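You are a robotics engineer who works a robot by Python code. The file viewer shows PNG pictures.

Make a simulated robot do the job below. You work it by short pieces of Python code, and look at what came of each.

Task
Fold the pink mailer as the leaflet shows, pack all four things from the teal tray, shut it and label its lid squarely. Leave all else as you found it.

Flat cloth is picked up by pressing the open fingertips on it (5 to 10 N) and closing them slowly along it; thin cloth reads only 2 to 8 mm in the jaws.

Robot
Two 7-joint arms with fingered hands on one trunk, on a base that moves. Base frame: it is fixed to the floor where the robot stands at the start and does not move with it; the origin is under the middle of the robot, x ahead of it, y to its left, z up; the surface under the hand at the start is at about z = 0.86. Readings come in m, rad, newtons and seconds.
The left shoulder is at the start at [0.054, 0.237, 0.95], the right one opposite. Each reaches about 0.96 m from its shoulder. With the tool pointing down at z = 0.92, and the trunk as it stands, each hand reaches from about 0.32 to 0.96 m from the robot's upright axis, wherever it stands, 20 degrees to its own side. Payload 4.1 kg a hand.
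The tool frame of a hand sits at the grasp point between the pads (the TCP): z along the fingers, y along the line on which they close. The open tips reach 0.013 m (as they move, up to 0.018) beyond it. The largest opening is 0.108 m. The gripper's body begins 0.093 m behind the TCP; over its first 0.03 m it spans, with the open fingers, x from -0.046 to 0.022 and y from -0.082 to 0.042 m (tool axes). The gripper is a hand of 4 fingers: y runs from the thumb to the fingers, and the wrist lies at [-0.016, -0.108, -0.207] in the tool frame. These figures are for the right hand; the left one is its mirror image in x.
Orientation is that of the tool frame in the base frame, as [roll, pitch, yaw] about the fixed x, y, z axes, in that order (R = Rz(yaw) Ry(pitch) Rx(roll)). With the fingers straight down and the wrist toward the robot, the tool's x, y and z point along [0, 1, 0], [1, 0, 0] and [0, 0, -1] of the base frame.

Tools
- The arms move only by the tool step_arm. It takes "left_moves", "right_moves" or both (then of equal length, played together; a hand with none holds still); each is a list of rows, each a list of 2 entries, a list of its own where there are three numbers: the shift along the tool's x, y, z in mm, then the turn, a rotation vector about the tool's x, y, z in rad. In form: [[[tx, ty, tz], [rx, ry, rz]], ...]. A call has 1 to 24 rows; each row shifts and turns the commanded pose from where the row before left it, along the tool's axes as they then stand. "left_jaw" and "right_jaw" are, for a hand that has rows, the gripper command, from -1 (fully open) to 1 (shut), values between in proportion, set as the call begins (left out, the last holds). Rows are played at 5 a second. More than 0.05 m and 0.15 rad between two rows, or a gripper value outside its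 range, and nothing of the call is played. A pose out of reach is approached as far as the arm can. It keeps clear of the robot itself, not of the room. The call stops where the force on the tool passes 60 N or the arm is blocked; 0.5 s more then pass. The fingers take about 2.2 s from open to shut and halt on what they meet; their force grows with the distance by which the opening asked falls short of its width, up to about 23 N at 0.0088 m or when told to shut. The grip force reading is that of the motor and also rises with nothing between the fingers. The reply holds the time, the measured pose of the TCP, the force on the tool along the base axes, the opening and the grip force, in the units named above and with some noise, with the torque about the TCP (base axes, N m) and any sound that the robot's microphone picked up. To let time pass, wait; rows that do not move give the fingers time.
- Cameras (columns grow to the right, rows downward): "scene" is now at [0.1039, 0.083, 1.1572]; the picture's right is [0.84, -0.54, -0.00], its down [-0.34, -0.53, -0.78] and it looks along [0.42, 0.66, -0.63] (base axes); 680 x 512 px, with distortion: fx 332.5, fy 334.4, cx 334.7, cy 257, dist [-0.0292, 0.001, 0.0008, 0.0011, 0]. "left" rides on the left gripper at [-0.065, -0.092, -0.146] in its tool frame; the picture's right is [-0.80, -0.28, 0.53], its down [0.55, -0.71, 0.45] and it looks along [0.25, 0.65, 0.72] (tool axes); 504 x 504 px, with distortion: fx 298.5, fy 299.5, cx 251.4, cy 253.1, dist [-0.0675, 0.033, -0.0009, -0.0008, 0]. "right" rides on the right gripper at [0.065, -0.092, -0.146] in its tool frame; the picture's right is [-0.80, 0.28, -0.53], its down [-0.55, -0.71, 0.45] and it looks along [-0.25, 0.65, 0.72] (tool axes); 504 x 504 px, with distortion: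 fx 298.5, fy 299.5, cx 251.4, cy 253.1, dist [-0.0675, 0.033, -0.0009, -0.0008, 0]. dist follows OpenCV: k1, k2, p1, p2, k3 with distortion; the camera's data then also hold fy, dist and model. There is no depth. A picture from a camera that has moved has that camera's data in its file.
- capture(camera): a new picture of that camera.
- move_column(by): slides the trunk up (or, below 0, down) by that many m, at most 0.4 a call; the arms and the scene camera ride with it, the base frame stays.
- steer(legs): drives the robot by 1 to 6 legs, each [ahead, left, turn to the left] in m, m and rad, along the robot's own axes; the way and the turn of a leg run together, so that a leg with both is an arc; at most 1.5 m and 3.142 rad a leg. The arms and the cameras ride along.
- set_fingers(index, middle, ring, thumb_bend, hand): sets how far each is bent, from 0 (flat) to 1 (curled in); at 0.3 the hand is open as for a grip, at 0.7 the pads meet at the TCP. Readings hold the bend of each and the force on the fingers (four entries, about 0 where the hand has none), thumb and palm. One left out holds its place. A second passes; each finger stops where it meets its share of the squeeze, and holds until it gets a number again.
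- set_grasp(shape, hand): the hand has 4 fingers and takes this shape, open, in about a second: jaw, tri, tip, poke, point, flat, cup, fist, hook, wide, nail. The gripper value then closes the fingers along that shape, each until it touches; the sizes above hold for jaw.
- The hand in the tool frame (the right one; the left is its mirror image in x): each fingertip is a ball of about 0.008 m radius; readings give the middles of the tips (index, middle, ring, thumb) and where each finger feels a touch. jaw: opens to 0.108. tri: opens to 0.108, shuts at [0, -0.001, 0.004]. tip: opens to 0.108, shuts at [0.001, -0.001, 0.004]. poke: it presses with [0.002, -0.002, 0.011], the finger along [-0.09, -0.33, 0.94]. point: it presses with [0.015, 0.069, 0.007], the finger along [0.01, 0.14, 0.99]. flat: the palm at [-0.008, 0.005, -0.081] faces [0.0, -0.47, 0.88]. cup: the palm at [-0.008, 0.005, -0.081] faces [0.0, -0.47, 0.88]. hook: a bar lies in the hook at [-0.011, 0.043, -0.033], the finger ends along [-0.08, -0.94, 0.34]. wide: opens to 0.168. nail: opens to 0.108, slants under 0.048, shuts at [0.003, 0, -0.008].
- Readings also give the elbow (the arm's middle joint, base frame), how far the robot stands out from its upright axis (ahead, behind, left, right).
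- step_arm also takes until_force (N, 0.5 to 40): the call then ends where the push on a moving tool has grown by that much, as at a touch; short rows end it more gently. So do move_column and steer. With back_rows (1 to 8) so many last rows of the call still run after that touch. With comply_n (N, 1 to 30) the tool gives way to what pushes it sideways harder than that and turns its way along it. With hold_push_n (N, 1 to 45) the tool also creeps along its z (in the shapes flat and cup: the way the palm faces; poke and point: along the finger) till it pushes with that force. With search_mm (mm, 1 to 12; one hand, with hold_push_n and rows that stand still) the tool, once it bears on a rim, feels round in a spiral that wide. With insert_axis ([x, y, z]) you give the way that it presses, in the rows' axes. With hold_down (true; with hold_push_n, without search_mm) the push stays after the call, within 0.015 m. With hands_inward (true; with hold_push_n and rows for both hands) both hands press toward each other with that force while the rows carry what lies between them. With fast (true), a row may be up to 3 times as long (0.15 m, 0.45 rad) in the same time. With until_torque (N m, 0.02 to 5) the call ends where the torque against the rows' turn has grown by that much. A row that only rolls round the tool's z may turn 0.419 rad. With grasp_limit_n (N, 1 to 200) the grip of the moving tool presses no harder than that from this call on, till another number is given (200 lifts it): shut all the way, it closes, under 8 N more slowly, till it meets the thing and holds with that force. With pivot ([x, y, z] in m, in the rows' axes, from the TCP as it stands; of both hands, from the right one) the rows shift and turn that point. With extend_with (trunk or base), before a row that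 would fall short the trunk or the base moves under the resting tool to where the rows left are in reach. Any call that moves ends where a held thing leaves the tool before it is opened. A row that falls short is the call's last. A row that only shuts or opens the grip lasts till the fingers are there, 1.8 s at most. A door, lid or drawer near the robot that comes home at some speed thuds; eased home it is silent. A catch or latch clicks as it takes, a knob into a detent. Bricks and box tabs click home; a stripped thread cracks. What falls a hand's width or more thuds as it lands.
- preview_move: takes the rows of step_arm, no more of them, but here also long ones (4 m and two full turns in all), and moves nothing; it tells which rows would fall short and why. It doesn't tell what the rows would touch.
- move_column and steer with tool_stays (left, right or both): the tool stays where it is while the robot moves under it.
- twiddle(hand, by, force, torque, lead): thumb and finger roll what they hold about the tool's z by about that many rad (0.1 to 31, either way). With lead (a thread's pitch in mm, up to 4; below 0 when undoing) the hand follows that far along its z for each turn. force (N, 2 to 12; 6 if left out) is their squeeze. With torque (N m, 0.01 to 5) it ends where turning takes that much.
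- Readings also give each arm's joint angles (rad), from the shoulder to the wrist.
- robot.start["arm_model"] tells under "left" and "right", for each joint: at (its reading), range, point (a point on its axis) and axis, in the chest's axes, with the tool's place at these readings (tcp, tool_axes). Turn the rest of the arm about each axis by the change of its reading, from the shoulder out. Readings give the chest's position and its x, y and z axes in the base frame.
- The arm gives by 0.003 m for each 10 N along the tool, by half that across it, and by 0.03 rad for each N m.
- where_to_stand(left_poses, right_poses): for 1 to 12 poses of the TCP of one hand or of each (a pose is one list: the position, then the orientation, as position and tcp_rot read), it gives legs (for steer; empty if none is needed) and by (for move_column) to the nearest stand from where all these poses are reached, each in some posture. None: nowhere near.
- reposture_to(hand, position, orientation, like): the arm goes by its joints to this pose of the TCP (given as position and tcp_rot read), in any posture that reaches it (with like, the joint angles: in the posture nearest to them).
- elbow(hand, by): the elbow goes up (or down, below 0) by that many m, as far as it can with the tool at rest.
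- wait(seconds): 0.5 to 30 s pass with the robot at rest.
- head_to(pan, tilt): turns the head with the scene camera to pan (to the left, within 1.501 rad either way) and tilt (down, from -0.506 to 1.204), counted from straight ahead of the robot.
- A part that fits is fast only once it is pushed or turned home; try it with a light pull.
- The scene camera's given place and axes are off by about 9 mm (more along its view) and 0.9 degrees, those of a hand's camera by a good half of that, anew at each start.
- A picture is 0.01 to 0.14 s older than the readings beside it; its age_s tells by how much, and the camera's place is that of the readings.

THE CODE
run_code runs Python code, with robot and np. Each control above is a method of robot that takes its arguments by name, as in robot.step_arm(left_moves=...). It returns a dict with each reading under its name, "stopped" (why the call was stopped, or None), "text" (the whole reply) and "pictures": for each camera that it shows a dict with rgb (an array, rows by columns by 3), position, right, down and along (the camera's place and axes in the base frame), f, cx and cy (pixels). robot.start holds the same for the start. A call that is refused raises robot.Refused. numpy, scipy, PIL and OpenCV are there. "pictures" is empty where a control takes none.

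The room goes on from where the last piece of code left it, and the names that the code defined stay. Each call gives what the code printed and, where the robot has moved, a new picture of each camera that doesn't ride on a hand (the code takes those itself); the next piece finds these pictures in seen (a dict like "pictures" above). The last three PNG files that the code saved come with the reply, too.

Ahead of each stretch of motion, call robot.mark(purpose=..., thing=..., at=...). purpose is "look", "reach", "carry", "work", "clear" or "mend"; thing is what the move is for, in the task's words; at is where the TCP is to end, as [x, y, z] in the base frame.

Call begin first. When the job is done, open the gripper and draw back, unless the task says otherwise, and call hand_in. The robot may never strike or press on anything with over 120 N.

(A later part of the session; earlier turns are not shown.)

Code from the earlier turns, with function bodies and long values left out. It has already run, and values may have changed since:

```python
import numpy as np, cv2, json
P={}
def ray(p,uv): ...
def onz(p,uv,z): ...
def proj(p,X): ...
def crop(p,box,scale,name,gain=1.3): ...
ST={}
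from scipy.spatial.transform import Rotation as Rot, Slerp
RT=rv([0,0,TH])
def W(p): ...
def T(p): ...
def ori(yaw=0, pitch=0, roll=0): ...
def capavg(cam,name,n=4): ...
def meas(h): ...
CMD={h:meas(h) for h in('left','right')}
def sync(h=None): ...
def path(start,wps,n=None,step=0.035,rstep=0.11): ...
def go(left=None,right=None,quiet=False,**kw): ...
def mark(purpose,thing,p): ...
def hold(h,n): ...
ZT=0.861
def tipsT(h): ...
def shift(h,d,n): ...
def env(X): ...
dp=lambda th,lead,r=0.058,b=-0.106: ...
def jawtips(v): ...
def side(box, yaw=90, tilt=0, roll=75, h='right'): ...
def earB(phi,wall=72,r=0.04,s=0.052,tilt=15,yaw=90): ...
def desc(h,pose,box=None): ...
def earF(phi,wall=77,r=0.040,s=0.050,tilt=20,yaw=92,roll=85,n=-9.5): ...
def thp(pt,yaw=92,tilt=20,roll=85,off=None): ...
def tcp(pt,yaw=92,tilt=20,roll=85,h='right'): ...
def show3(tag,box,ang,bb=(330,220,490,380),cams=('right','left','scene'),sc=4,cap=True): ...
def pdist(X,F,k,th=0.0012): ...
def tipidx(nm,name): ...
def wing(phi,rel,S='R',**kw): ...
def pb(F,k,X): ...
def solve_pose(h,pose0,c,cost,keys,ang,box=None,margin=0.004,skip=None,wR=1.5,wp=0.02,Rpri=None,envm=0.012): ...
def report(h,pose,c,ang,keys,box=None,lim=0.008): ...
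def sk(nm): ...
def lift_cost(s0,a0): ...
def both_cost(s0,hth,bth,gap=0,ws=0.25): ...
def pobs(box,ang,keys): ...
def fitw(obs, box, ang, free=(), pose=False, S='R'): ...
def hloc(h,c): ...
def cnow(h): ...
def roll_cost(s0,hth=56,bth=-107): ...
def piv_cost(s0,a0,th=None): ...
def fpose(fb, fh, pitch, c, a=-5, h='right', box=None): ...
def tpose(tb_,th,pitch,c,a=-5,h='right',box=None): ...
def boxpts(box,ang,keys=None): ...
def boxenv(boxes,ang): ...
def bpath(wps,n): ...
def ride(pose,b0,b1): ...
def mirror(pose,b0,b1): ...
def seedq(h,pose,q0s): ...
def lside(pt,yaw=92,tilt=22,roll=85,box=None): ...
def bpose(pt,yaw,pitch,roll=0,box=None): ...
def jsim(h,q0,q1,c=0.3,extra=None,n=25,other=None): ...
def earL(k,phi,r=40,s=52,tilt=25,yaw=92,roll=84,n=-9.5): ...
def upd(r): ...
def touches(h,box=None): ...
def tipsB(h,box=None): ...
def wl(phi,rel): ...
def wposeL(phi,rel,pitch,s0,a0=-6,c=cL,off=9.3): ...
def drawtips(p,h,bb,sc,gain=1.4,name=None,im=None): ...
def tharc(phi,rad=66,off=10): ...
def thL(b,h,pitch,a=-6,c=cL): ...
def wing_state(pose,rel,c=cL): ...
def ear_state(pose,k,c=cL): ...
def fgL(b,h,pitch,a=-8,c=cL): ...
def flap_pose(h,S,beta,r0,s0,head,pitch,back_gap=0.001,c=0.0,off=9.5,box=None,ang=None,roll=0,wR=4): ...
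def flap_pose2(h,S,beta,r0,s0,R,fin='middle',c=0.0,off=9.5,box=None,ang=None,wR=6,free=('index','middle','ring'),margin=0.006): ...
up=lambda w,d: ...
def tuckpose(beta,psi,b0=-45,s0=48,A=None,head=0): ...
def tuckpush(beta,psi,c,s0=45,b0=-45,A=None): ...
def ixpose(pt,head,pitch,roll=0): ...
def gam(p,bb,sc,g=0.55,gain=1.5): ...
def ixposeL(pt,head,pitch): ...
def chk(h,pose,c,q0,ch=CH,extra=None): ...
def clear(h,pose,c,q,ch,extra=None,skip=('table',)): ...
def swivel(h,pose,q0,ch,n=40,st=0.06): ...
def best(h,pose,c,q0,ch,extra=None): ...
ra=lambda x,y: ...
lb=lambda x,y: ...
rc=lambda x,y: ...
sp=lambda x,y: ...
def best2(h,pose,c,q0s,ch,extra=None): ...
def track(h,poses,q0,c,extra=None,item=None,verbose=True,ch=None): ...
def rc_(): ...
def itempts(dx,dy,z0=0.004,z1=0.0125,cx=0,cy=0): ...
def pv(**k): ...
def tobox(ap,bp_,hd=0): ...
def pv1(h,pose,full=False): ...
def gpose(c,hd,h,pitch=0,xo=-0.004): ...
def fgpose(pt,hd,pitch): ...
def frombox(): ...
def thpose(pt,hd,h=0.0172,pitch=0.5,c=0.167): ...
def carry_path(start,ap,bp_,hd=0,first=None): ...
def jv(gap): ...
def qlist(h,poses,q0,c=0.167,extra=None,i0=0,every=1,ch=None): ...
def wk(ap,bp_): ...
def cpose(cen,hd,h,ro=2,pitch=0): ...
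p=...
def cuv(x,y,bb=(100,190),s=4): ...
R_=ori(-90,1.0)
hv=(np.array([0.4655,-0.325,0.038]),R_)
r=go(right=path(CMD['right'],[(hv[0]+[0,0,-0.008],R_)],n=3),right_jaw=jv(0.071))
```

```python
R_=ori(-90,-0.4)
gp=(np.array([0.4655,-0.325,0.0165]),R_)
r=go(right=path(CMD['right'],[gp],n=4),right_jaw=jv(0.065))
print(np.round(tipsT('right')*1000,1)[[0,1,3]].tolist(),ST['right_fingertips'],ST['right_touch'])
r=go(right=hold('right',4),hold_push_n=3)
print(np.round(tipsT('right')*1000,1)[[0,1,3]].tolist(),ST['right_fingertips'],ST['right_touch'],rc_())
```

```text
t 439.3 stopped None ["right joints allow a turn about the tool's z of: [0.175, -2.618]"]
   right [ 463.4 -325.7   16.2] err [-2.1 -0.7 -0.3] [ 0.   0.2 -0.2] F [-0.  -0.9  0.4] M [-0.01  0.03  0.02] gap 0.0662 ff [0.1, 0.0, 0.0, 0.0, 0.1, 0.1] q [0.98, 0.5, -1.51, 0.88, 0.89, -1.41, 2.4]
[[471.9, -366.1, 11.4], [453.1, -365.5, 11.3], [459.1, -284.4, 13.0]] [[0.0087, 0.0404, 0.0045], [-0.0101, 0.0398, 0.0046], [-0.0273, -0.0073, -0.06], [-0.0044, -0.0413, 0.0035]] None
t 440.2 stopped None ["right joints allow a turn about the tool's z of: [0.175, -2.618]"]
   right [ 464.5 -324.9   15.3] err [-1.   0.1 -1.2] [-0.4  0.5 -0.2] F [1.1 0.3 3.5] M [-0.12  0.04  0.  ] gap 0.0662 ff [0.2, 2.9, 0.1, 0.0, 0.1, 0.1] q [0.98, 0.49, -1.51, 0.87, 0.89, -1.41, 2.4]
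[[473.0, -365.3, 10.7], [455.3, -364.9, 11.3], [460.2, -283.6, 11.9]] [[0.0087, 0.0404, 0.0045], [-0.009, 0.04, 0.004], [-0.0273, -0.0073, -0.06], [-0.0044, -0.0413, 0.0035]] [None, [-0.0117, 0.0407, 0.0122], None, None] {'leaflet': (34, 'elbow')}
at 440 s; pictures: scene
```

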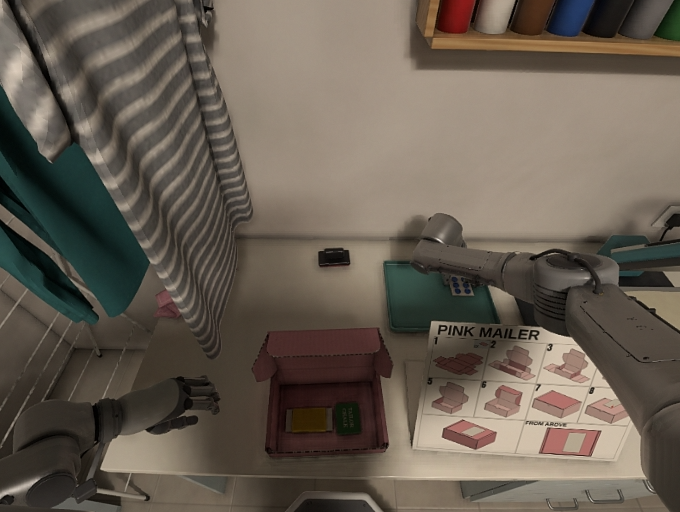

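```python
p,R=CMD['right']
Rn=R@Rot.from_rotvec(np.radians([-0.7,-0.5,0])).as_matrix()
r=go(right=path((p,R),[(p+[0,0,-0.0005],Rn)],n=2)+[(p+[0,0,-0.0005],Rn)],hold_push_n=4)
print(np.round(tipsT('right')*1000,1)[[0,1,3]].tolist(),ST['right_touch'])
r=go(right=hold('right',3),right_jaw=jv(0.048),grasp_limit_n=2,hold_push_n=4)
print(np.round(tipsT('right')*1000,1)[[0,1,3]].tolist(),ST['right_fingertips'],ST['right_touch'],ST['right_grasp_force'])
capavg('right','r_b6',3)
crop(P['r_b6'],(100,190,340,450),4,'c',gain=1.8)
```

```text
t 441.1 stopped None ["right joints allow a turn about the tool's z of: [0.175, -2.618]"]
   right [ 464.5 -324.6   15.5] err [0.  0.3 0.7] [ 0.2 -0.6  0.1] F [-0.7 -0.5  4.3] M [ 0.01 -0.02  0.01] gap 0.0661 ff [0.0, 1.9, 0.1, 0.0, 2.5, 0.1] q [0.98, 0.48, -1.51, 0.85, 0.89, -1.41, 2.39]
[[473.0, -365.0, 11.3], [455.5, -365.1, 11.1], [460.2, -283.3, 11.7]] [None, [-0.0104, 0.0401, 0.0131], None, [-0.0009, -0.0463, 0.0135]]
t 442.2 stopped None ["right joints allow a turn about the tool's z of: [0.175, -2.618]"]
   right [ 466.1 -324.9   15.8] err [ 1.6 -0.3  0.3] [ 0.2  0.2 -0.1] F [-0.5  0.3  4.1] M [0.07 0.01 0.01] gap 0.0522 ff [0.1, 1.9, 0.1, 0.1, 2.8, 0.0] q [0.98, 0.48, -1.51, 0.85, 0.89, -1.41, 2.39]
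[[474.8, -356.9, 11.8], [456.1, -357.4, 12.5], [463.2, -289.3, 12.9]] [[0.0089, 0.0319, 0.0041], [-0.0098, 0.0325, 0.0036], [-0.0273, -0.0073, -0.06], [-0.003, -0.0356, 0.0027]] [None, [-0.0117, 0.0313, 0.0125], None, [-0.0001, -0.0388, 0.012]] 1.7
at 442 s; pictures: scene, c.png
```

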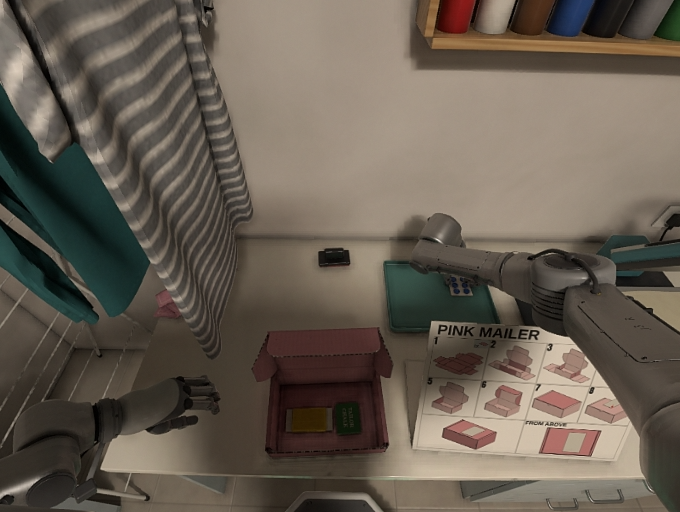

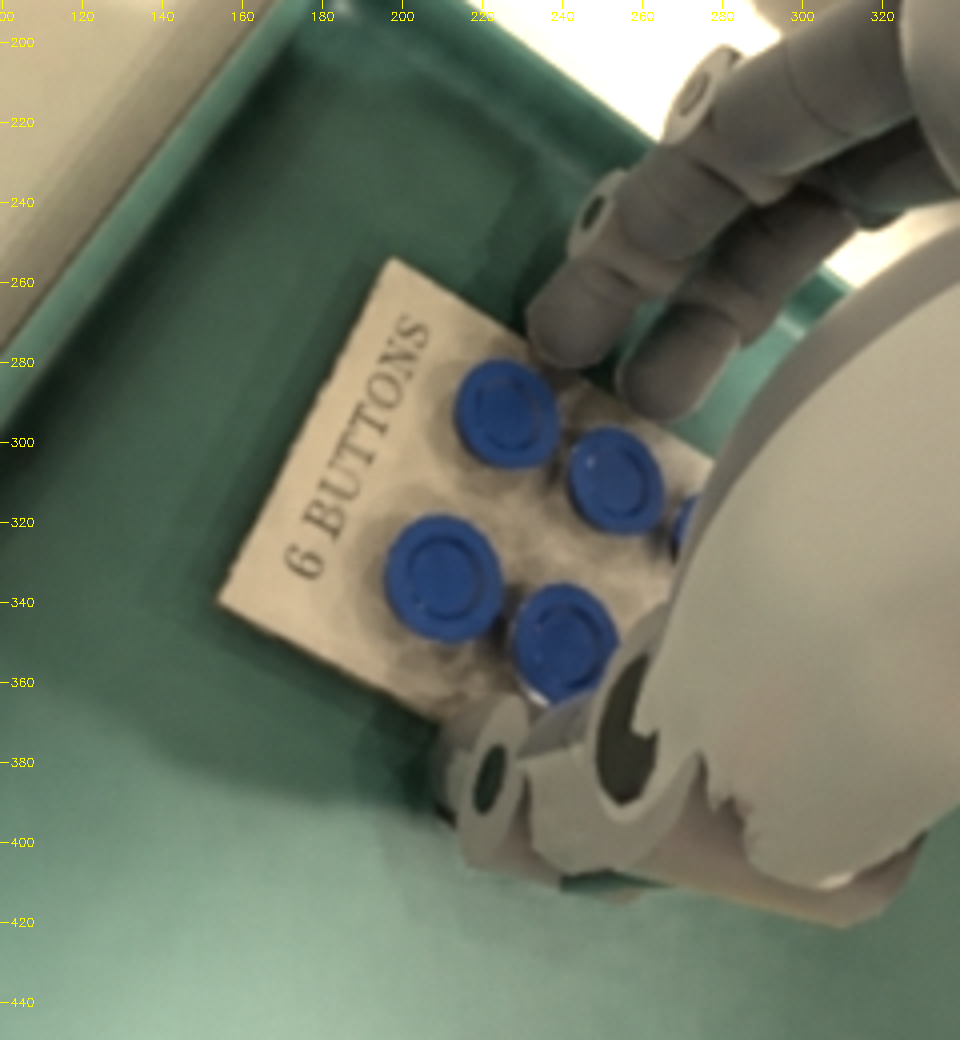

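```python
cpos=np.array([0.065,-0.092,-0.146]); cr=np.array([-0.80,0.28,-0.53]); cd=np.array([-0.55,-0.71,0.45]); ca=np.array([-0.25,0.65,0.72])
pt=dict(P['r_b6']); pm,Rm=meas('right')
def tool_onx(uv,x):
    p=P['r_b6']; d=ray(p,np.array(uv,float)); 
    if isinstance(d,tuple): d=d[1]
    d=np.array(d).reshape(-1,3)[0]
    o=Rm.T@(T(p['position'])-pm); d=Rm.T@(RT.T@d)
    return o+d*(x-o[0])/d[0]
for nm,disc,tip in (('tip78',(478,852),(-0.0051,-0.0471,0.0024)),('tri52',(490,780),(-0.003,-0.0356,0.0027)),('nail47',(493,768),(-0.0025,-0.0307,0.0008)),('nail0',(503,670),(0.0022,-0.0088,-0.0084))):
    for dx in (0.008,0.011):
        X=tool_onx(cuv(*disc),tip[0]+dx); v=np.array(tip)-X
        print(nm,dx,np.round(X*1000,1),'len %.1f slant %.0f'%(np.hypot(v[1],v[2])*1000,np.degrees(np.arctan2(v[1],v[2]))))
crop(P['r_b1'],(190,240,310,420),6,'c',gain=2.2)
crop(P['r_b3'],(190,240,310,420),6,'d',gain=2.2)
print([np.round(T(onz(P['r_b6'],cuv(*u),ZT+0.005))[0]*1000,1).tolist() for u in [(392,256),(217,600)]])
```

```text
tip78 0.008 [  2.9 -54.2 -17.6] len 21.2 slant 20
tip78 0.011 [  5.9 -55.9 -24.1] len 28.0 slant 18
tri52 0.008 [  5.  -47.3 -19. ] len 24.7 slant 28
tri52 0.011 [  8.  -49.5 -25.7] len 31.6 slant 26
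nail47 0.008 [  5.5 -46.3 -19.8] len 25.8 slant 37
nail47 0.011 [  8.5 -48.5 -26.6] len 32.7 slant 33
nail0 0.008 [ 10.2 -37.8 -24.2] len 33.0 slant 61
nail0 0.011 [ 13.2 -40.7 -31.3] len 39.3 slant 54
[[503.7, -351.2, 5.0], [502.4, -290.7, 5.0]]
at 442 s; pictures: c.png, d.png
```

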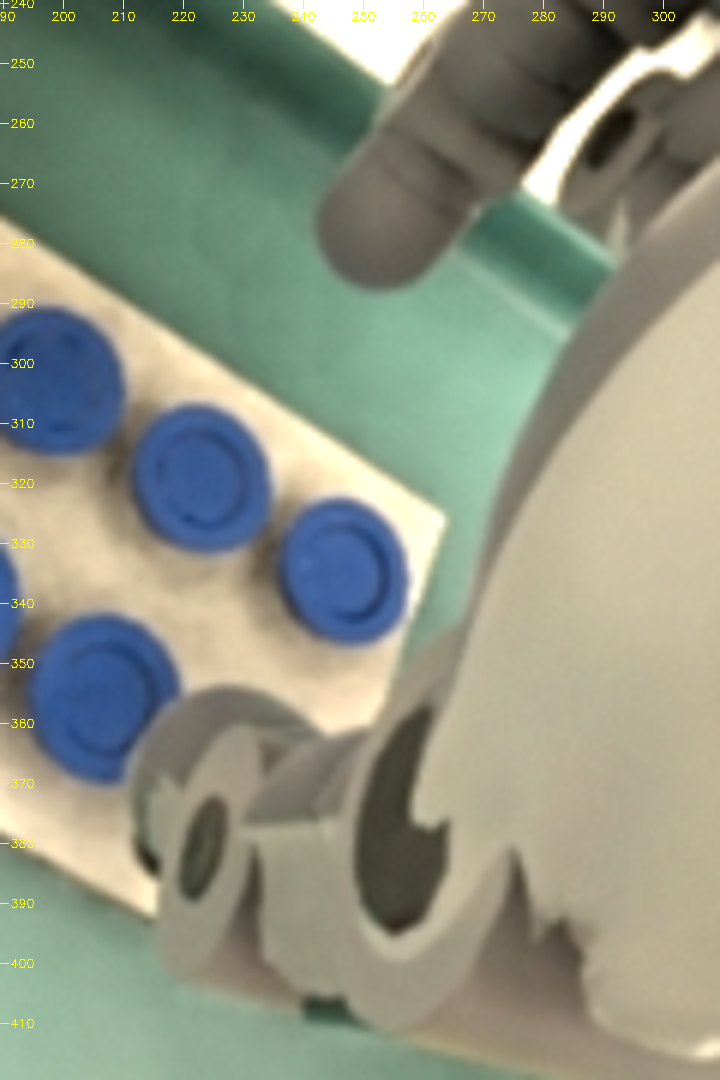

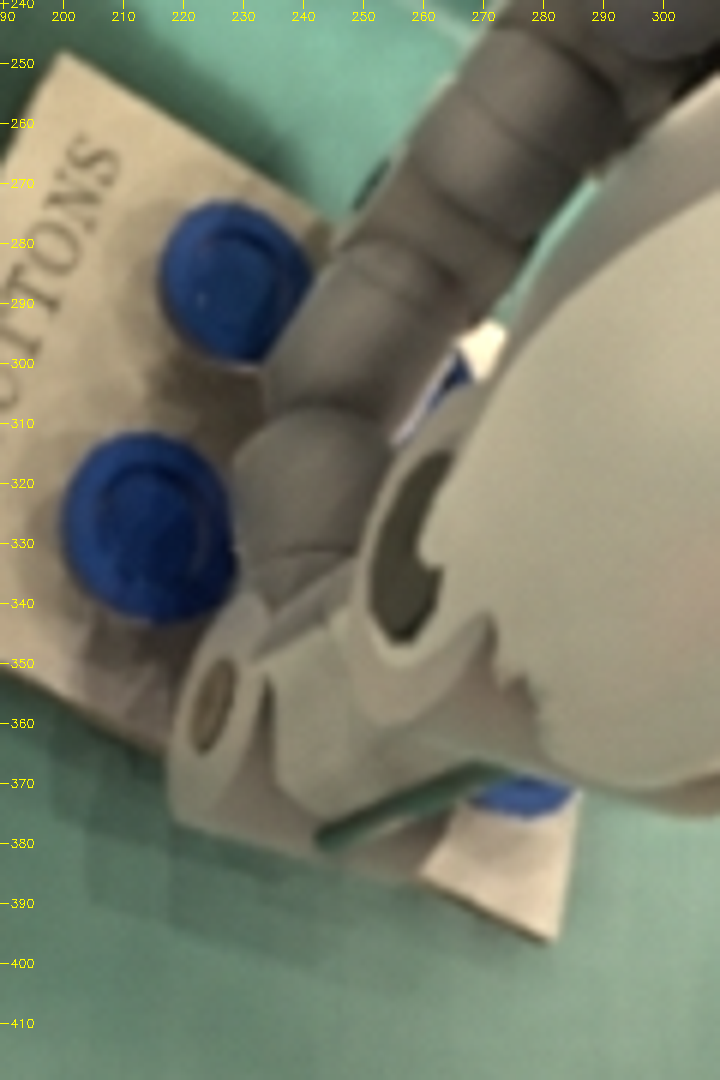

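```python
r=go(right=hold('right',3),right_jaw=jv(0.038),grasp_limit_n=4,hold_push_n=4)
print(np.round(tipsT('right')*1000,1)[[0,1,3]].tolist(),ST['right_fingertips'],ST['right_touch'],ST['right_grasp_force'])
capavg('right','r_b7',3)
crop(P['r_b7'],(100,190,340,450),4,'c',gain=1.8)
```

```text
t 443.2 stopped None ["right joints allow a turn about the tool's z of: [0.175, -2.618]"]
   right [ 465.2 -326.1   16.4] err [-0.9 -1.2  0.6] [-0.1 -0.1 -0.1] F [0.2 0.  5.2] M [-0.07  0.02  0.02] gap 0.0437 ff [3.4, 3.2, 0.1, 0.1, 3.9, 0.1] q [0.98, 0.48, -1.51, 0.86, 0.89, -1.41, 2.39]
[[474.6, -352.5, 12.1], [456.3, -355.3, 12.7], [461.7, -295.1, 13.2]] [[0.0096, 0.0263, 0.0044], [-0.0087, 0.0292, 0.004], [-0.0277, -0.0055, -0.0671], [-0.0036, -0.031, 0.003]] [[0.009, 0.0261, 0.0114], [-0.008, 0.0268, 0.0117], None, [-0.0039, -0.0297, 0.0093]] 3.5
at 443 s; pictures: scene, c.png
```

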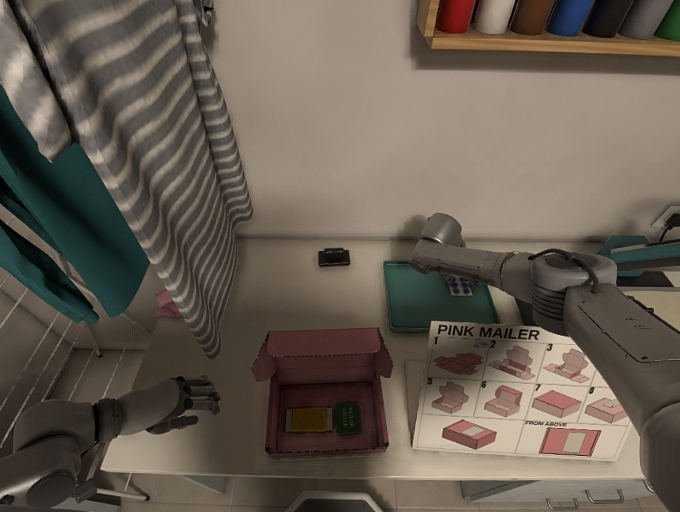

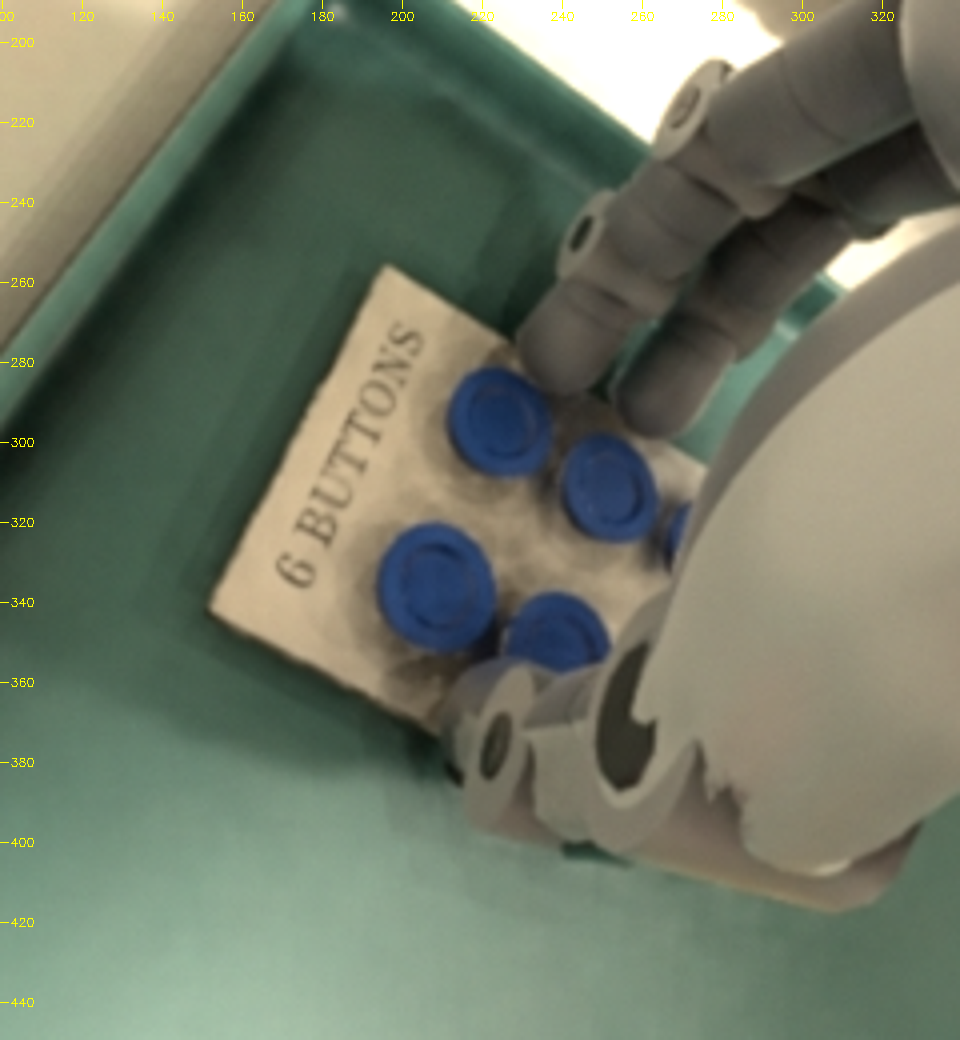

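```python
p,R=CMD['right']
mark('carry','button card',bpose((0,-40,30),0,0)[0])
r=go(right=[(p+[0,0,z],R) for z in (0.001,0.003,0.006,0.011,0.017,0.021)])
print(np.round(tipsT('right')*1000,1)[[0,1,3]].tolist(),ST['right_fingertips'],ST['right_touch'],ST['right_grasp_force'])
capavg('right','r_b8',2)
crop(P['r_b8'],(100,190,340,450),4,'c',gain=1.8)
```

```text
t 444.9 stopped None ["right joints allow a turn about the tool's z of: [0.349, -2.793]"]
   right [ 465.  -326.3   34.5] err [-0.2 -0.1 -2.9] [ 0.2  0.1 -0. ] F [-0.3  0.8 -0.4] M [ 0.01 -0.   -0.01] gap 0.0374 ff [0.0, 0.6, 0.0, 0.0, 0.8, 0.0] q [0.99, 0.53, -1.49, 0.95, 0.88, -1.47, 2.41]
[[473.7, -349.6, 30.5], [455.8, -351.1, 30.9], [463.6, -298.2, 31.0]] [[0.0089, 0.0232, 0.004], [-0.009, 0.0248, 0.0038], [-0.0269, -0.0061, -0.0662], [-0.0015, -0.0281, 0.0034]] [None, [-0.005, 0.0239, 0.0116], None, [-0.0093, -0.0302, 0.011]] 1.5
at 445 s; pictures: scene, c.png
```

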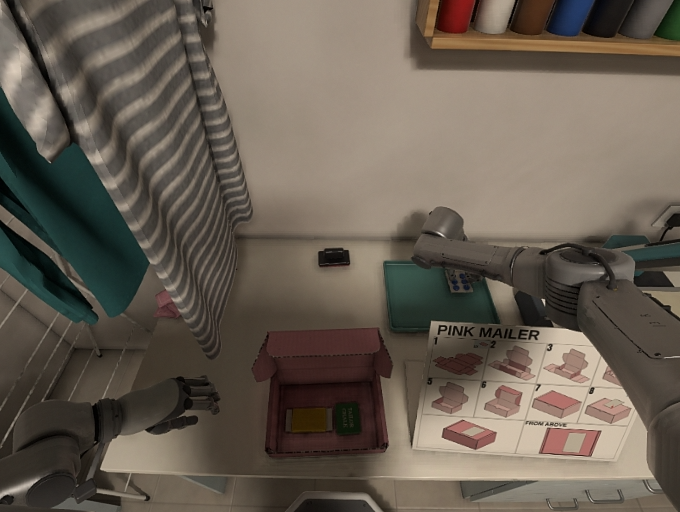

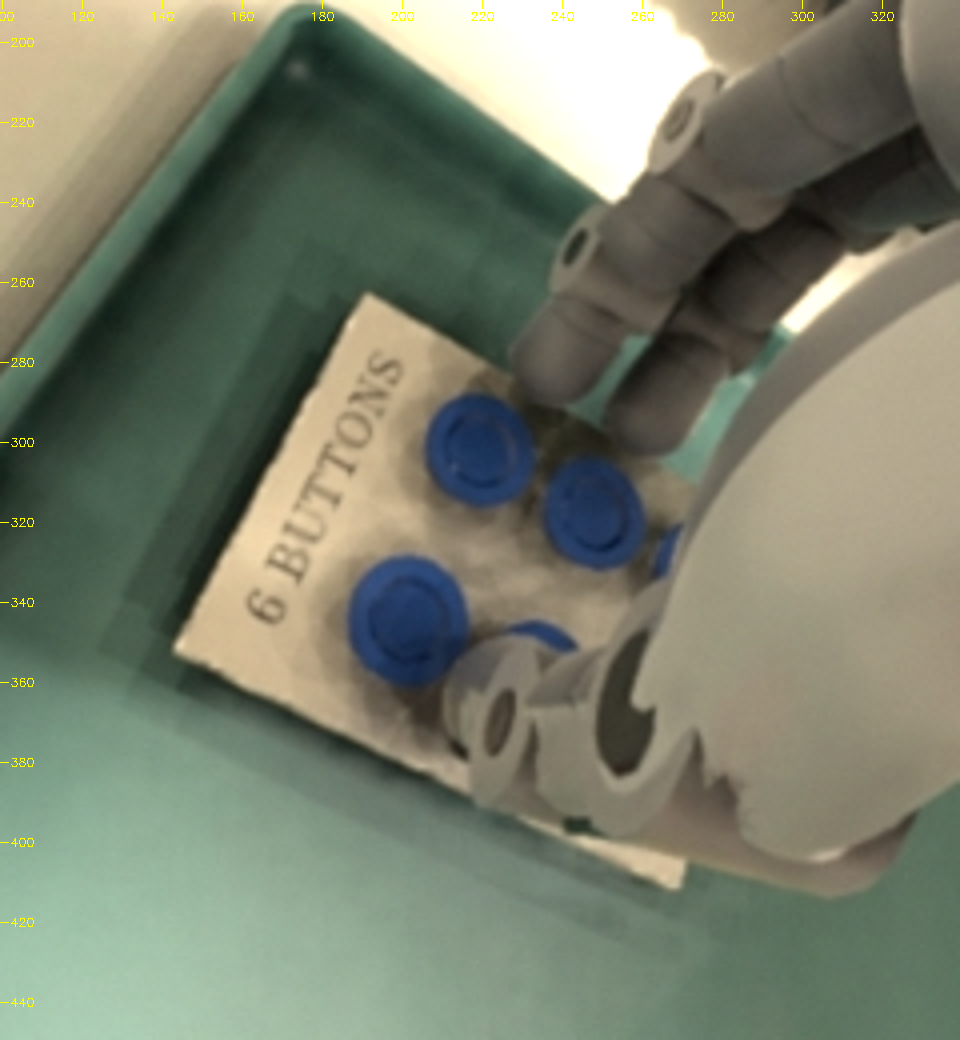

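```python
from scipy.optimize import least_squares
CM={'FR':(40,-30.2,0),'FL':(40,30.2,0),'NL':(-40,30.2,0),'NR':(-40,-30.2,0),'bFL':(15.2,14.1,3.2),'bFR':(15.2,-14.1,3.2),'bMR':(-6,-14.1,3.2),'bML':(-6,14.1,3.2)}
def cardfit(p,obs,x0=None):
    M=np.array([CM[k] for k in obs])/1000; U=np.array([cuv(*obs[k]) for k in obs])
    pm,Rm=meas('right')
    def f(x): return (proj(p,W(x[:3]+Rot.from_rotvec(x[3:]).apply(M)))-U).ravel()
    s=least_squares(f,x0 if x0 is not None else np.r_[pm+[0,0,-0.012],0,0,0])
    print('centre',np.round(s.x[:3]*1000,1),'rot deg',np.round(np.degrees(s.x[3:]),1),'rms %.2f'%np.sqrt(np.mean(s.fun**2)),'tool',np.round(Rm.T@(s.x[:3]-pm)*1000,1))
    return s.x
x8=cardfit(P['r_b8'],{'FR':(366,291),'FL':(173,651),'NL':(680,890),'bFL':(408,619),'bFR':(480,448),'bMR':(594,511)})
x7=cardfit(P['r_b7'],{'FR':(386,264),'FL':(208,608),'bFL':(436,585),'bFR':(500,420),'bMR':(609,487),'bML':(556,653)})
for k in ('FR','FL','NL','NR'): print(k,np.round((x8[:3]+Rot.from_rotvec(x8[3:]).apply(np.array(CM[k])/1000))*1000,1))
```

```text
centre [ 463.8 -315.3   23.2] rot deg [-3.8  2.7  1. ] rms 0.73 tool [ -1.2 -11.1  11.2]
centre [ 463.8 -318.8    9.5] rot deg [2.2 0.1 0.4] rms 0.48 tool [-1.1 -7.6 24.9]
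FR [ 504.3 -344.7   23.3]
FL [ 503.2 -284.5   19.3]
NL [ 423.3 -285.8   23.2]
NR [ 424.4 -346.    27.2]
at 445 s; pictures: none, as the robot has not moved
```

```python
r=go(right=hold('right',3),right_jaw=jv(0.032),grasp_limit_n=2.5)
print(np.round(tipsT('right')*1000,1)[[0,1,3]].tolist(),ST['right_fingertips'],ST['right_touch'],ST['right_grasp_force'])
capavg('right','r_b9',2)
crop(P['r_b9'],(100,190,340,450),4,'c',gain=1.8)
```

```text
t 445.7 stopped stopped in row 2 (right hand): the held thing left the tool; the commanded pose is now the measured one ["right joints allow a turn about the tool's z of: [0.349, -2.793]", 'stopped in row 2 (right hand): the held thing left the tool; the commanded pose is now the measured one']
   right [ 465.1 -326.    34.6] err [-0.1  0.1 -2.8] [ 0.2  0.1 -0. ] F [-0.4  0.1 -0.4] M [0.03 0.03 0.02] gap 0.0308 ff [0.0, 0.1, 0.0, 0.1, 0.0, 0.0] q [0.99, 0.53, -1.49, 0.95, 0.88, -1.47, 2.41]
[[473.9, -347.6, 30.9], [456.2, -348.0, 30.9], [463.1, -303.2, 32.2]] [[0.009, 0.0215, 0.0037], [-0.0087, 0.022, 0.0039], [-0.0271, -0.0072, -0.062], [-0.0021, -0.0228, 0.0023]] None 2.3
at 446 s; pictures: scene, c.png
```

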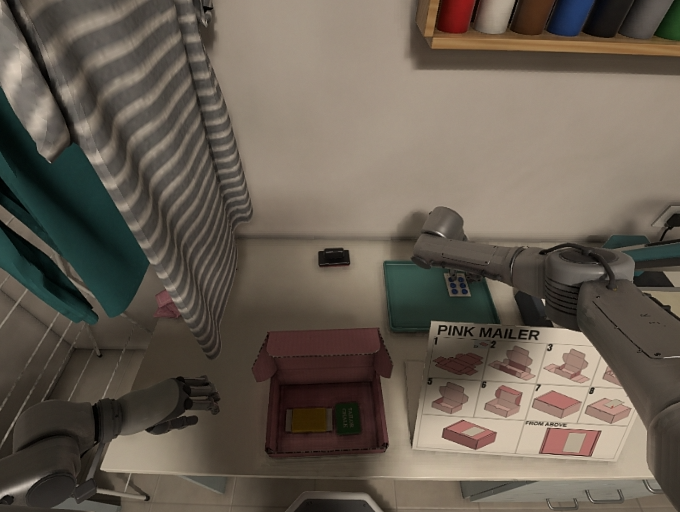

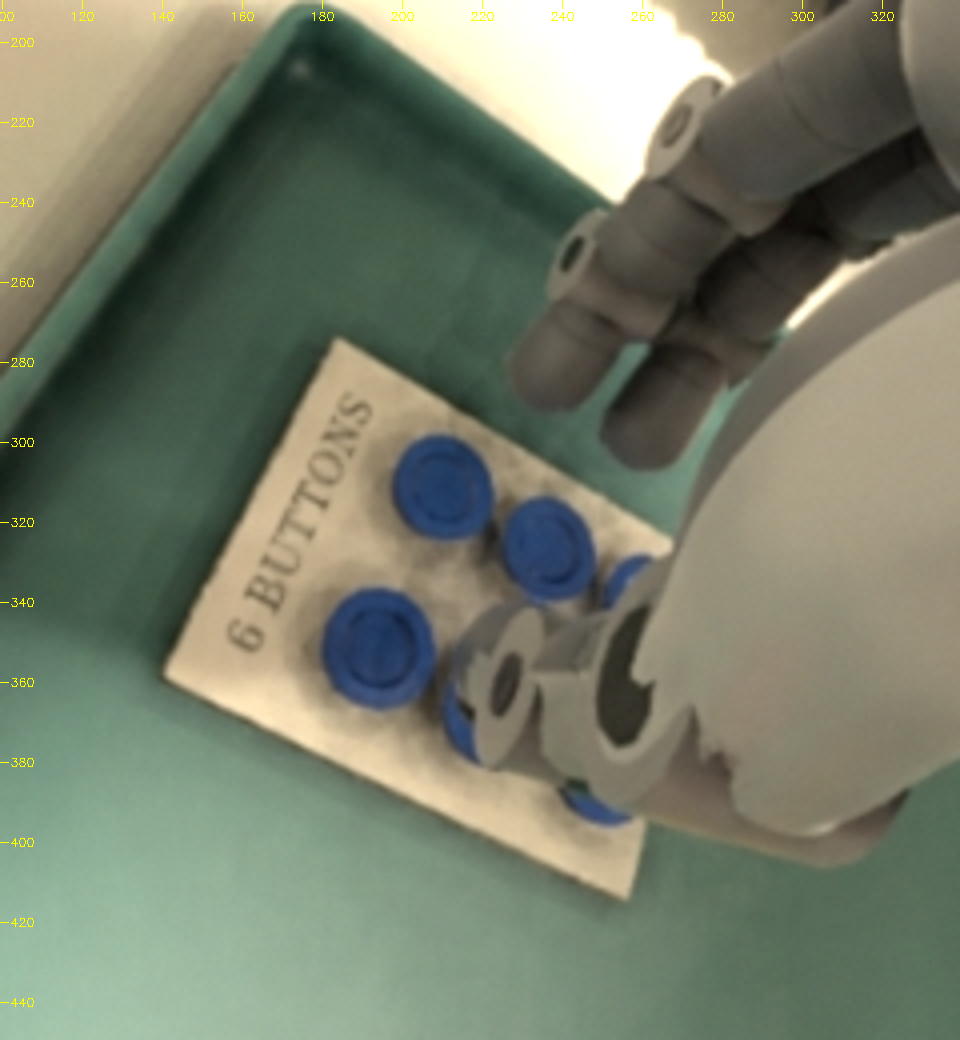

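```python
sync('right')
p=P['r_b9']
obs={'FR':(336,338),'FL':(164,676),'NL':(628,900),'bFL':(379,646),'bFR':(443,486),'bMR':(549,548)}
for k,u in obs.items(): print(k,np.round(T(onz(p,cuv(*u),ZT+0.0055+CM[k][2]/1000))[0]*1000,1))
x9=cardfit(p,obs)
# where the thumb's ball appears, against its reading
print(proj(p,W(tipsT('right')))[[0,1,3]], cuv(550,368),cuv(648,425))
```

```text
FR [ 502.6 -344.8    5.5]
FL [ 501.1 -284.7    5.5]
NL [ 420.8 -286.2    5.5]
bFL [ 475.5 -301.6    8.7]
bFR [ 476.2 -329.8    8.7]
bMR [ 454.7 -330.1    8.7]
centre [ 461.6 -315.2    6.7] rot deg [ 0.5 -0.5  1.1] rms 0.62 tool [ -3.3 -10.9  27.9]
[[239.31282857 279.63364298]
 [261.04329989 293.42463344]
 [232.24712256 350.65155135]] [237.5 282. ] [262.   296.25]
at 446 s; pictures: none, as the robot has not moved
```

```python
R_=ori(-88.8,0.3)@Rot.from_rotvec(np.radians([0,-1.3,0])).as_matrix()
gp=(np.array([0.4688,-0.3145,0.0165]),R_)
mark('mend','button card (grip anew)',gp[0])
p,R=CMD['right']
r=go(right=path((p,R),[(gp[0]+[0,0,0.013],R_),gp],n=6),right_jaw=jv(0.057),grasp_limit_n=8)
print(np.round(tipsT('right')*1000,1)[[0,1,3]].tolist(),ST['right_touch'])
r=go(right=hold('right',4),hold_push_n=4)
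print(np.round(tipsT('right')*1000,1)[[0,1,3]].tolist(),ST['right_fingertips'],ST['right_touch'])
capavg('right','r_b10',3)
crop(P['r_b10'],(100,190,340,450),4,'c',gain=1.8)
```

```text
t 447.5 stopped None ["right joints allow a turn about the tool's z of: [0.175, -2.618]"]
   right [ 470.1 -312.3   17.4] err [1.3 2.2 0.9] [-0.   0.1  0. ] F [-0.4 -0.   0.5] M [-0.04 -0.    0.01] gap 0.0558 ff [0.0, 0.0, 0.1, 0.0, 0.0, 0.1] q [0.99, 0.45, -1.5, 0.83, 0.88, -1.42, 2.35]
[[479.2, -348.0, 13.1], [460.9, -348.7, 12.9], [466.3, -275.3, 14.5]] None
t 448.8 stopped None ["right joints allow a turn about the tool's z of: [0.175, -2.618]"]
   right [ 469.9 -313.5   17.5] err [1.1 1.  1. ] [-0.4  0.   0.1] F [ 0.2 -0.8  4.1] M [-0.15  0.06  0.03] gap 0.0571 ff [0.4, 4.0, 0.0, 0.0, 0.1, 0.0] q [0.98, 0.44, -1.51, 0.81, 0.88, -1.41, 2.35]
[[481.2, -348.9, 13.9], [460.8, -350.0, 13.2], [466.0, -276.5, 14.3]] [[0.0105, 0.0356, 0.0038], [-0.0099, 0.0362, 0.0049], [-0.0269, -0.0065, -0.0602], [-0.003, -0.0371, 0.0028]] [[0.0101, 0.0329, 0.01], [-0.0095, 0.0334, 0.0106], None, None]
at 449 s; pictures: scene, c.png
```

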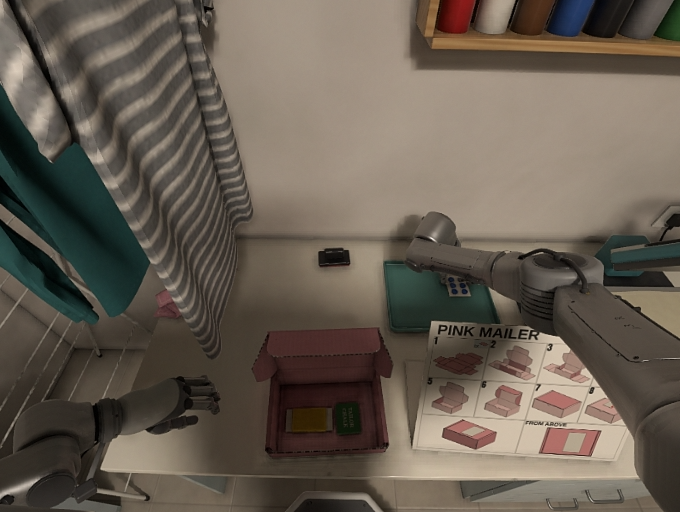

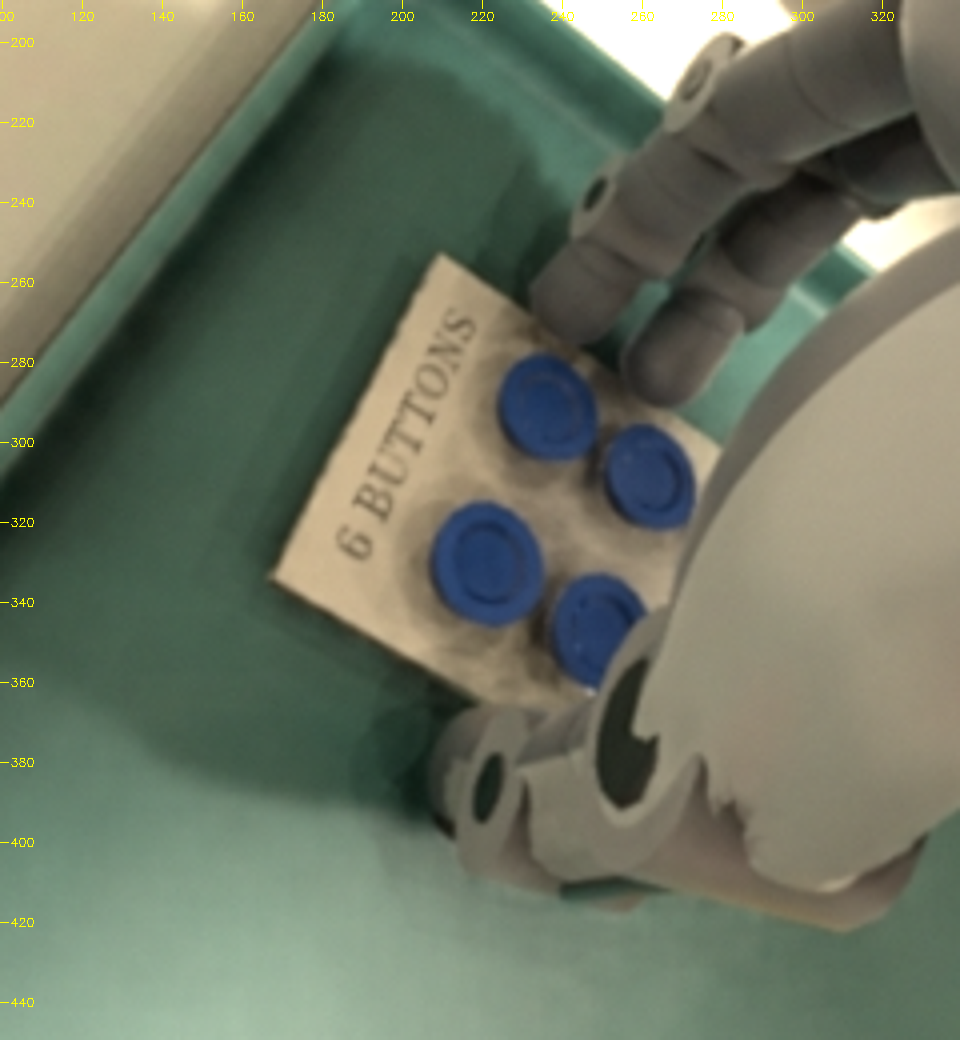

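```python
p=P['r_b10']; pm,Rm=meas('right')
obs={'FR':(441,253),'FL':(270,577),'bFL':(487,563),'bFR':(548,406),'bMR':(650,476),'bML':(601,630)}
for k,u in obs.items():
    X=T(onz(p,cuv(*u),ZT+0.0062+CM[k][2]/1000))[0]; print(k,np.round(X*1000,1),np.round(Rm.T@(X-pm)*1000,1))
p,R=CMD['right']
piv=p+R@np.array([0,0.035,0.01]); Rn=R@Rot.from_rotvec(np.radians([-1.8,0,0])).as_matrix(); pn=piv-Rn@np.array([0,0.035,0.01])
r=go(right=path((p,R),[(pn,Rn)],n=2)+[(pn,Rn)]*2,hold_push_n=4)
print(np.round(tipsT('right')*1000,1)[[0,1,3]].tolist(),ST['right_fingertips'],ST['right_touch'])
```

```text
FR [ 501.5 -345.5    6.2] [31.1 32.6 11. ]
FL [ 500.6 -285.1    6.2] [ 31.6 -27.8  10.3]
bFL [ 474.6 -302.     9.4] [  5.1 -11.5   7.9]
bFR [ 475.3 -330.6    9.4] [ 5.2 17.1  8.2]
bMR [ 454.1 -330.7    9.4] [-16.   16.7   8.7]
bML [ 453.8 -302.8    9.4] [-15.7 -11.2   8.3]
t 449.9 stopped None ["right joints allow a turn about the tool's z of: [0.175, -2.618]"]
   right [ 469.3 -311.8   15.5] err [-0.6  1.5 -0.9] [ 0.6  0.1 -0. ] F [-0.4 -0.8  4.8] M [0.19 0.03 0.  ] gap 0.0575 ff [0.1, 0.0, 0.0, 0.0, 4.8, 0.0] q [0.99, 0.43, -1.51, 0.79, 0.87, -1.43, 2.35]
[[479.4, -347.6, 12.4], [460.1, -348.8, 12.4], [464.5, -276.8, 11.2]] [[0.0093, 0.0359, 0.004], [-0.01, 0.0367, 0.0045], [-0.0269, -0.0065, -0.0602], [-0.0039, -0.0352, 0.0033]] [None, None, None, [0.0, -0.0405, 0.013]]
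at 450 s; pictures: scene
```

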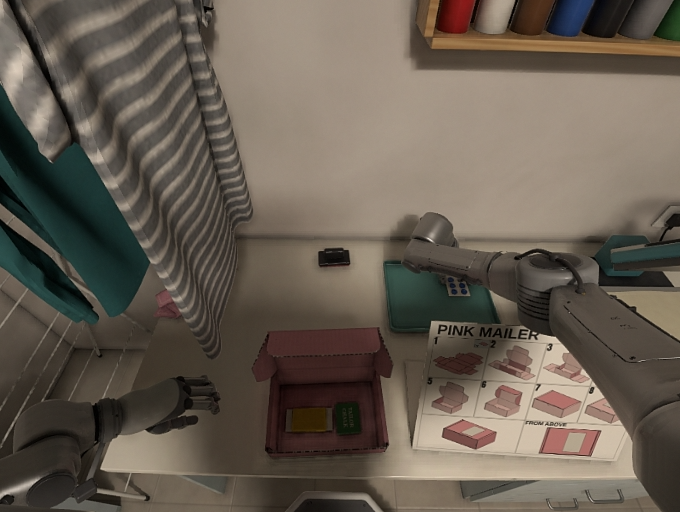

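```python
p,R=CMD['right']
piv=p+R@np.array([0,-0.038,0.012]); Rn=R@Rot.from_rotvec(np.radians([0.7,0,0])).as_matrix(); pn=piv-Rn@np.array([0,-0.038,0.012])+[-0.0007,0,0]
r=go(right=path((p,R),[(pn,Rn)],n=2)+[(pn,Rn)]*3,right_jaw=jv(0.039),grasp_limit_n=4,hold_push_n=4)
print(np.round(tipsT('right')*1000,1)[[0,1,3]].tolist(),ST['right_fingertips'],ST['right_touch'],ST['right_grasp_force'])
capavg('right','r_b11',3)
crop(P['r_b11'],(100,190,340,450),4,'c',gain=1.8)
```

```text
t 451.4 stopped None ["right joints allow a turn about the tool's z of: [0.175, -2.618]"]
   right [ 470.5 -312.4   16.6] err [ 1.8 -0.5  1.6] [-0.1 -0.1  0.1] F [ 0.5 -0.9  4.2] M [ 0.12  0.01 -0.05] gap 0.0441 ff [2.4, 2.0, 0.0, 0.1, 5.8, 0.1] q [0.98, 0.44, -1.51, 0.81, 0.88, -1.42, 2.35]
[[480.4, -340.0, 12.5], [462.7, -343.0, 13.6], [467.1, -282.0, 12.9]] [[0.0093, 0.0277, 0.0045], [-0.0084, 0.0303, 0.0038], [-0.027, -0.0068, -0.064], [-0.0026, -0.0306, 0.0031]] [[0.0121, 0.0255, 0.012], [-0.0051, 0.0271, 0.0121], None, [-0.0031, -0.0285, 0.0095]] 3.7
at 451 s; pictures: scene, c.png
```

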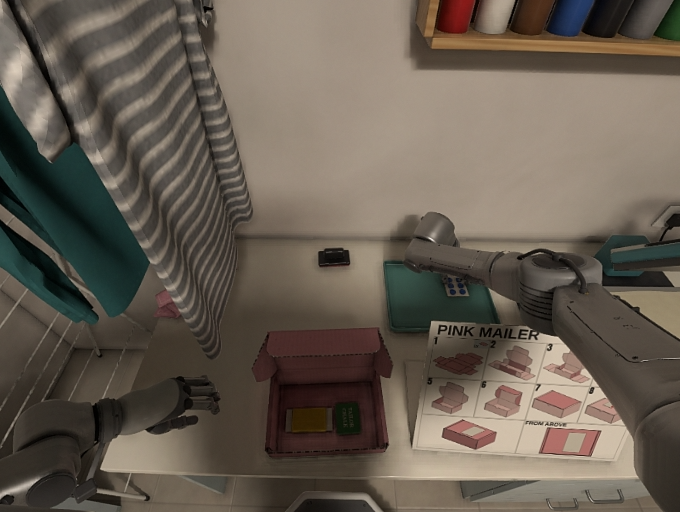

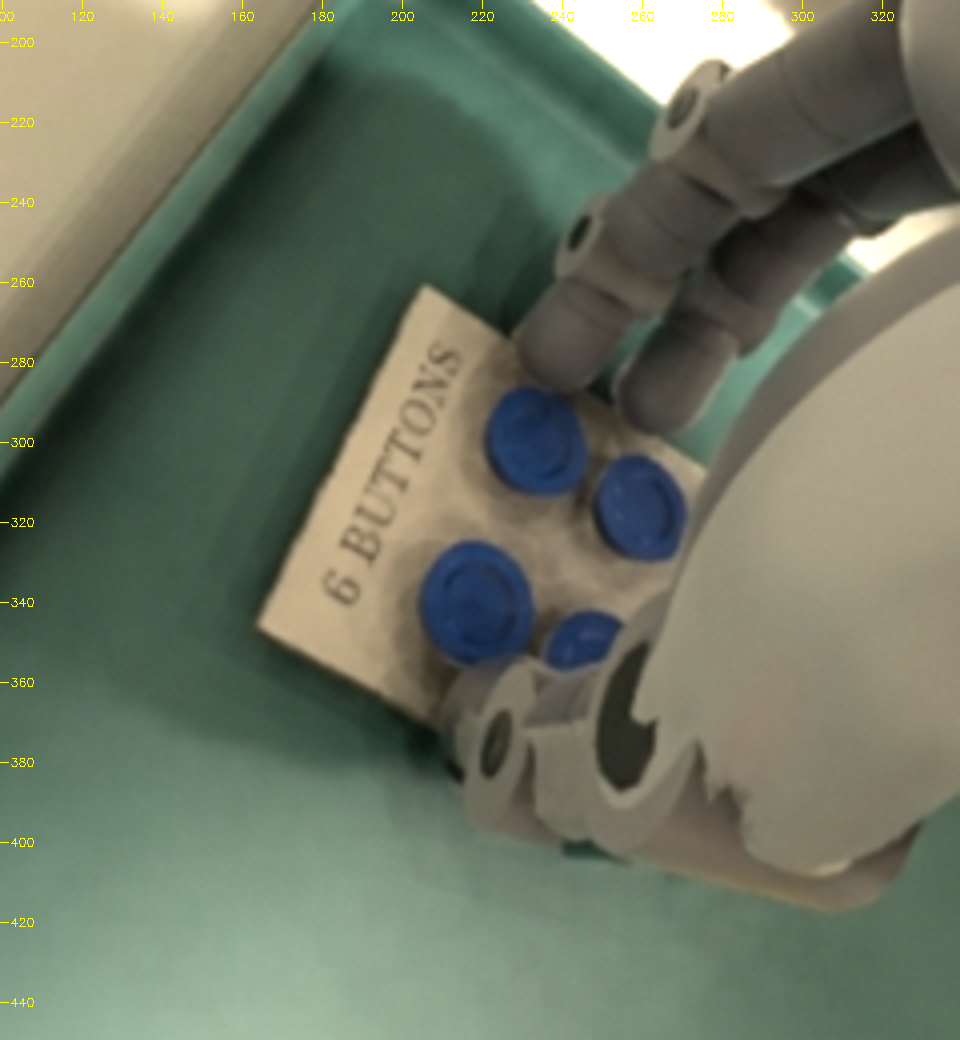

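```python
p=P['r_b11']; pm,Rm=meas('right')
obs={'FR':(426,285),'FL':(257,626),'bFL':(476,603),'bFR':(535,440),'bMR':(640,508)}
for k,u in obs.items():
    X=T(onz(p,cuv(*u),ZT+0.0062+CM[k][2]/1000))[0]; print(k,np.round(X*1000,1),np.round(Rm.T@(X-pm)*1000,1))
X=T(onz(p,cuv(425,724),ZT+0.0062))[0]; print('left edge near thumb',np.round(Rm.T@(X-pm)*1000,1))
capavg('right','r_b11',8)
crop(P['r_b11'],(190,345,250,405),14,'c',gain=3.0)
crop(P['r_b0'],(185,405,245,465),14,'d',gain=2.0)
for nm,X in (('nail+x',(0.0003,-0.0334,0.0124)),('nail-x',(-0.0104,-0.0327,0.0107)),('centre',(-0.0026,-0.0306,0.0031))): print(nm,np.round(proj(p,W(pm+Rm@np.array(X))),1))
```

```text
FR [ 501.8 -338.1    6.2] [30.9 26.2 10.3]
FL [ 499.9 -278.     6.2] [ 30.5 -33.9   9. ]
bFL [ 474.6 -295.1    9.4] [  4.7 -17.4   6.7]
bFR [ 475.7 -323.3    9.4] [ 5.2 10.8  7.3]
bMR [ 454.6 -323.8    9.4] [-16.   10.8   7.8]
left edge near thumb [  4.2 -34.5   9.6]
nail+x [[210.7 372.9]]
nail-x [[228.5 379.8]]
centre [[224.8 367.8]]
at 451 s; pictures: c.png, d.png
```

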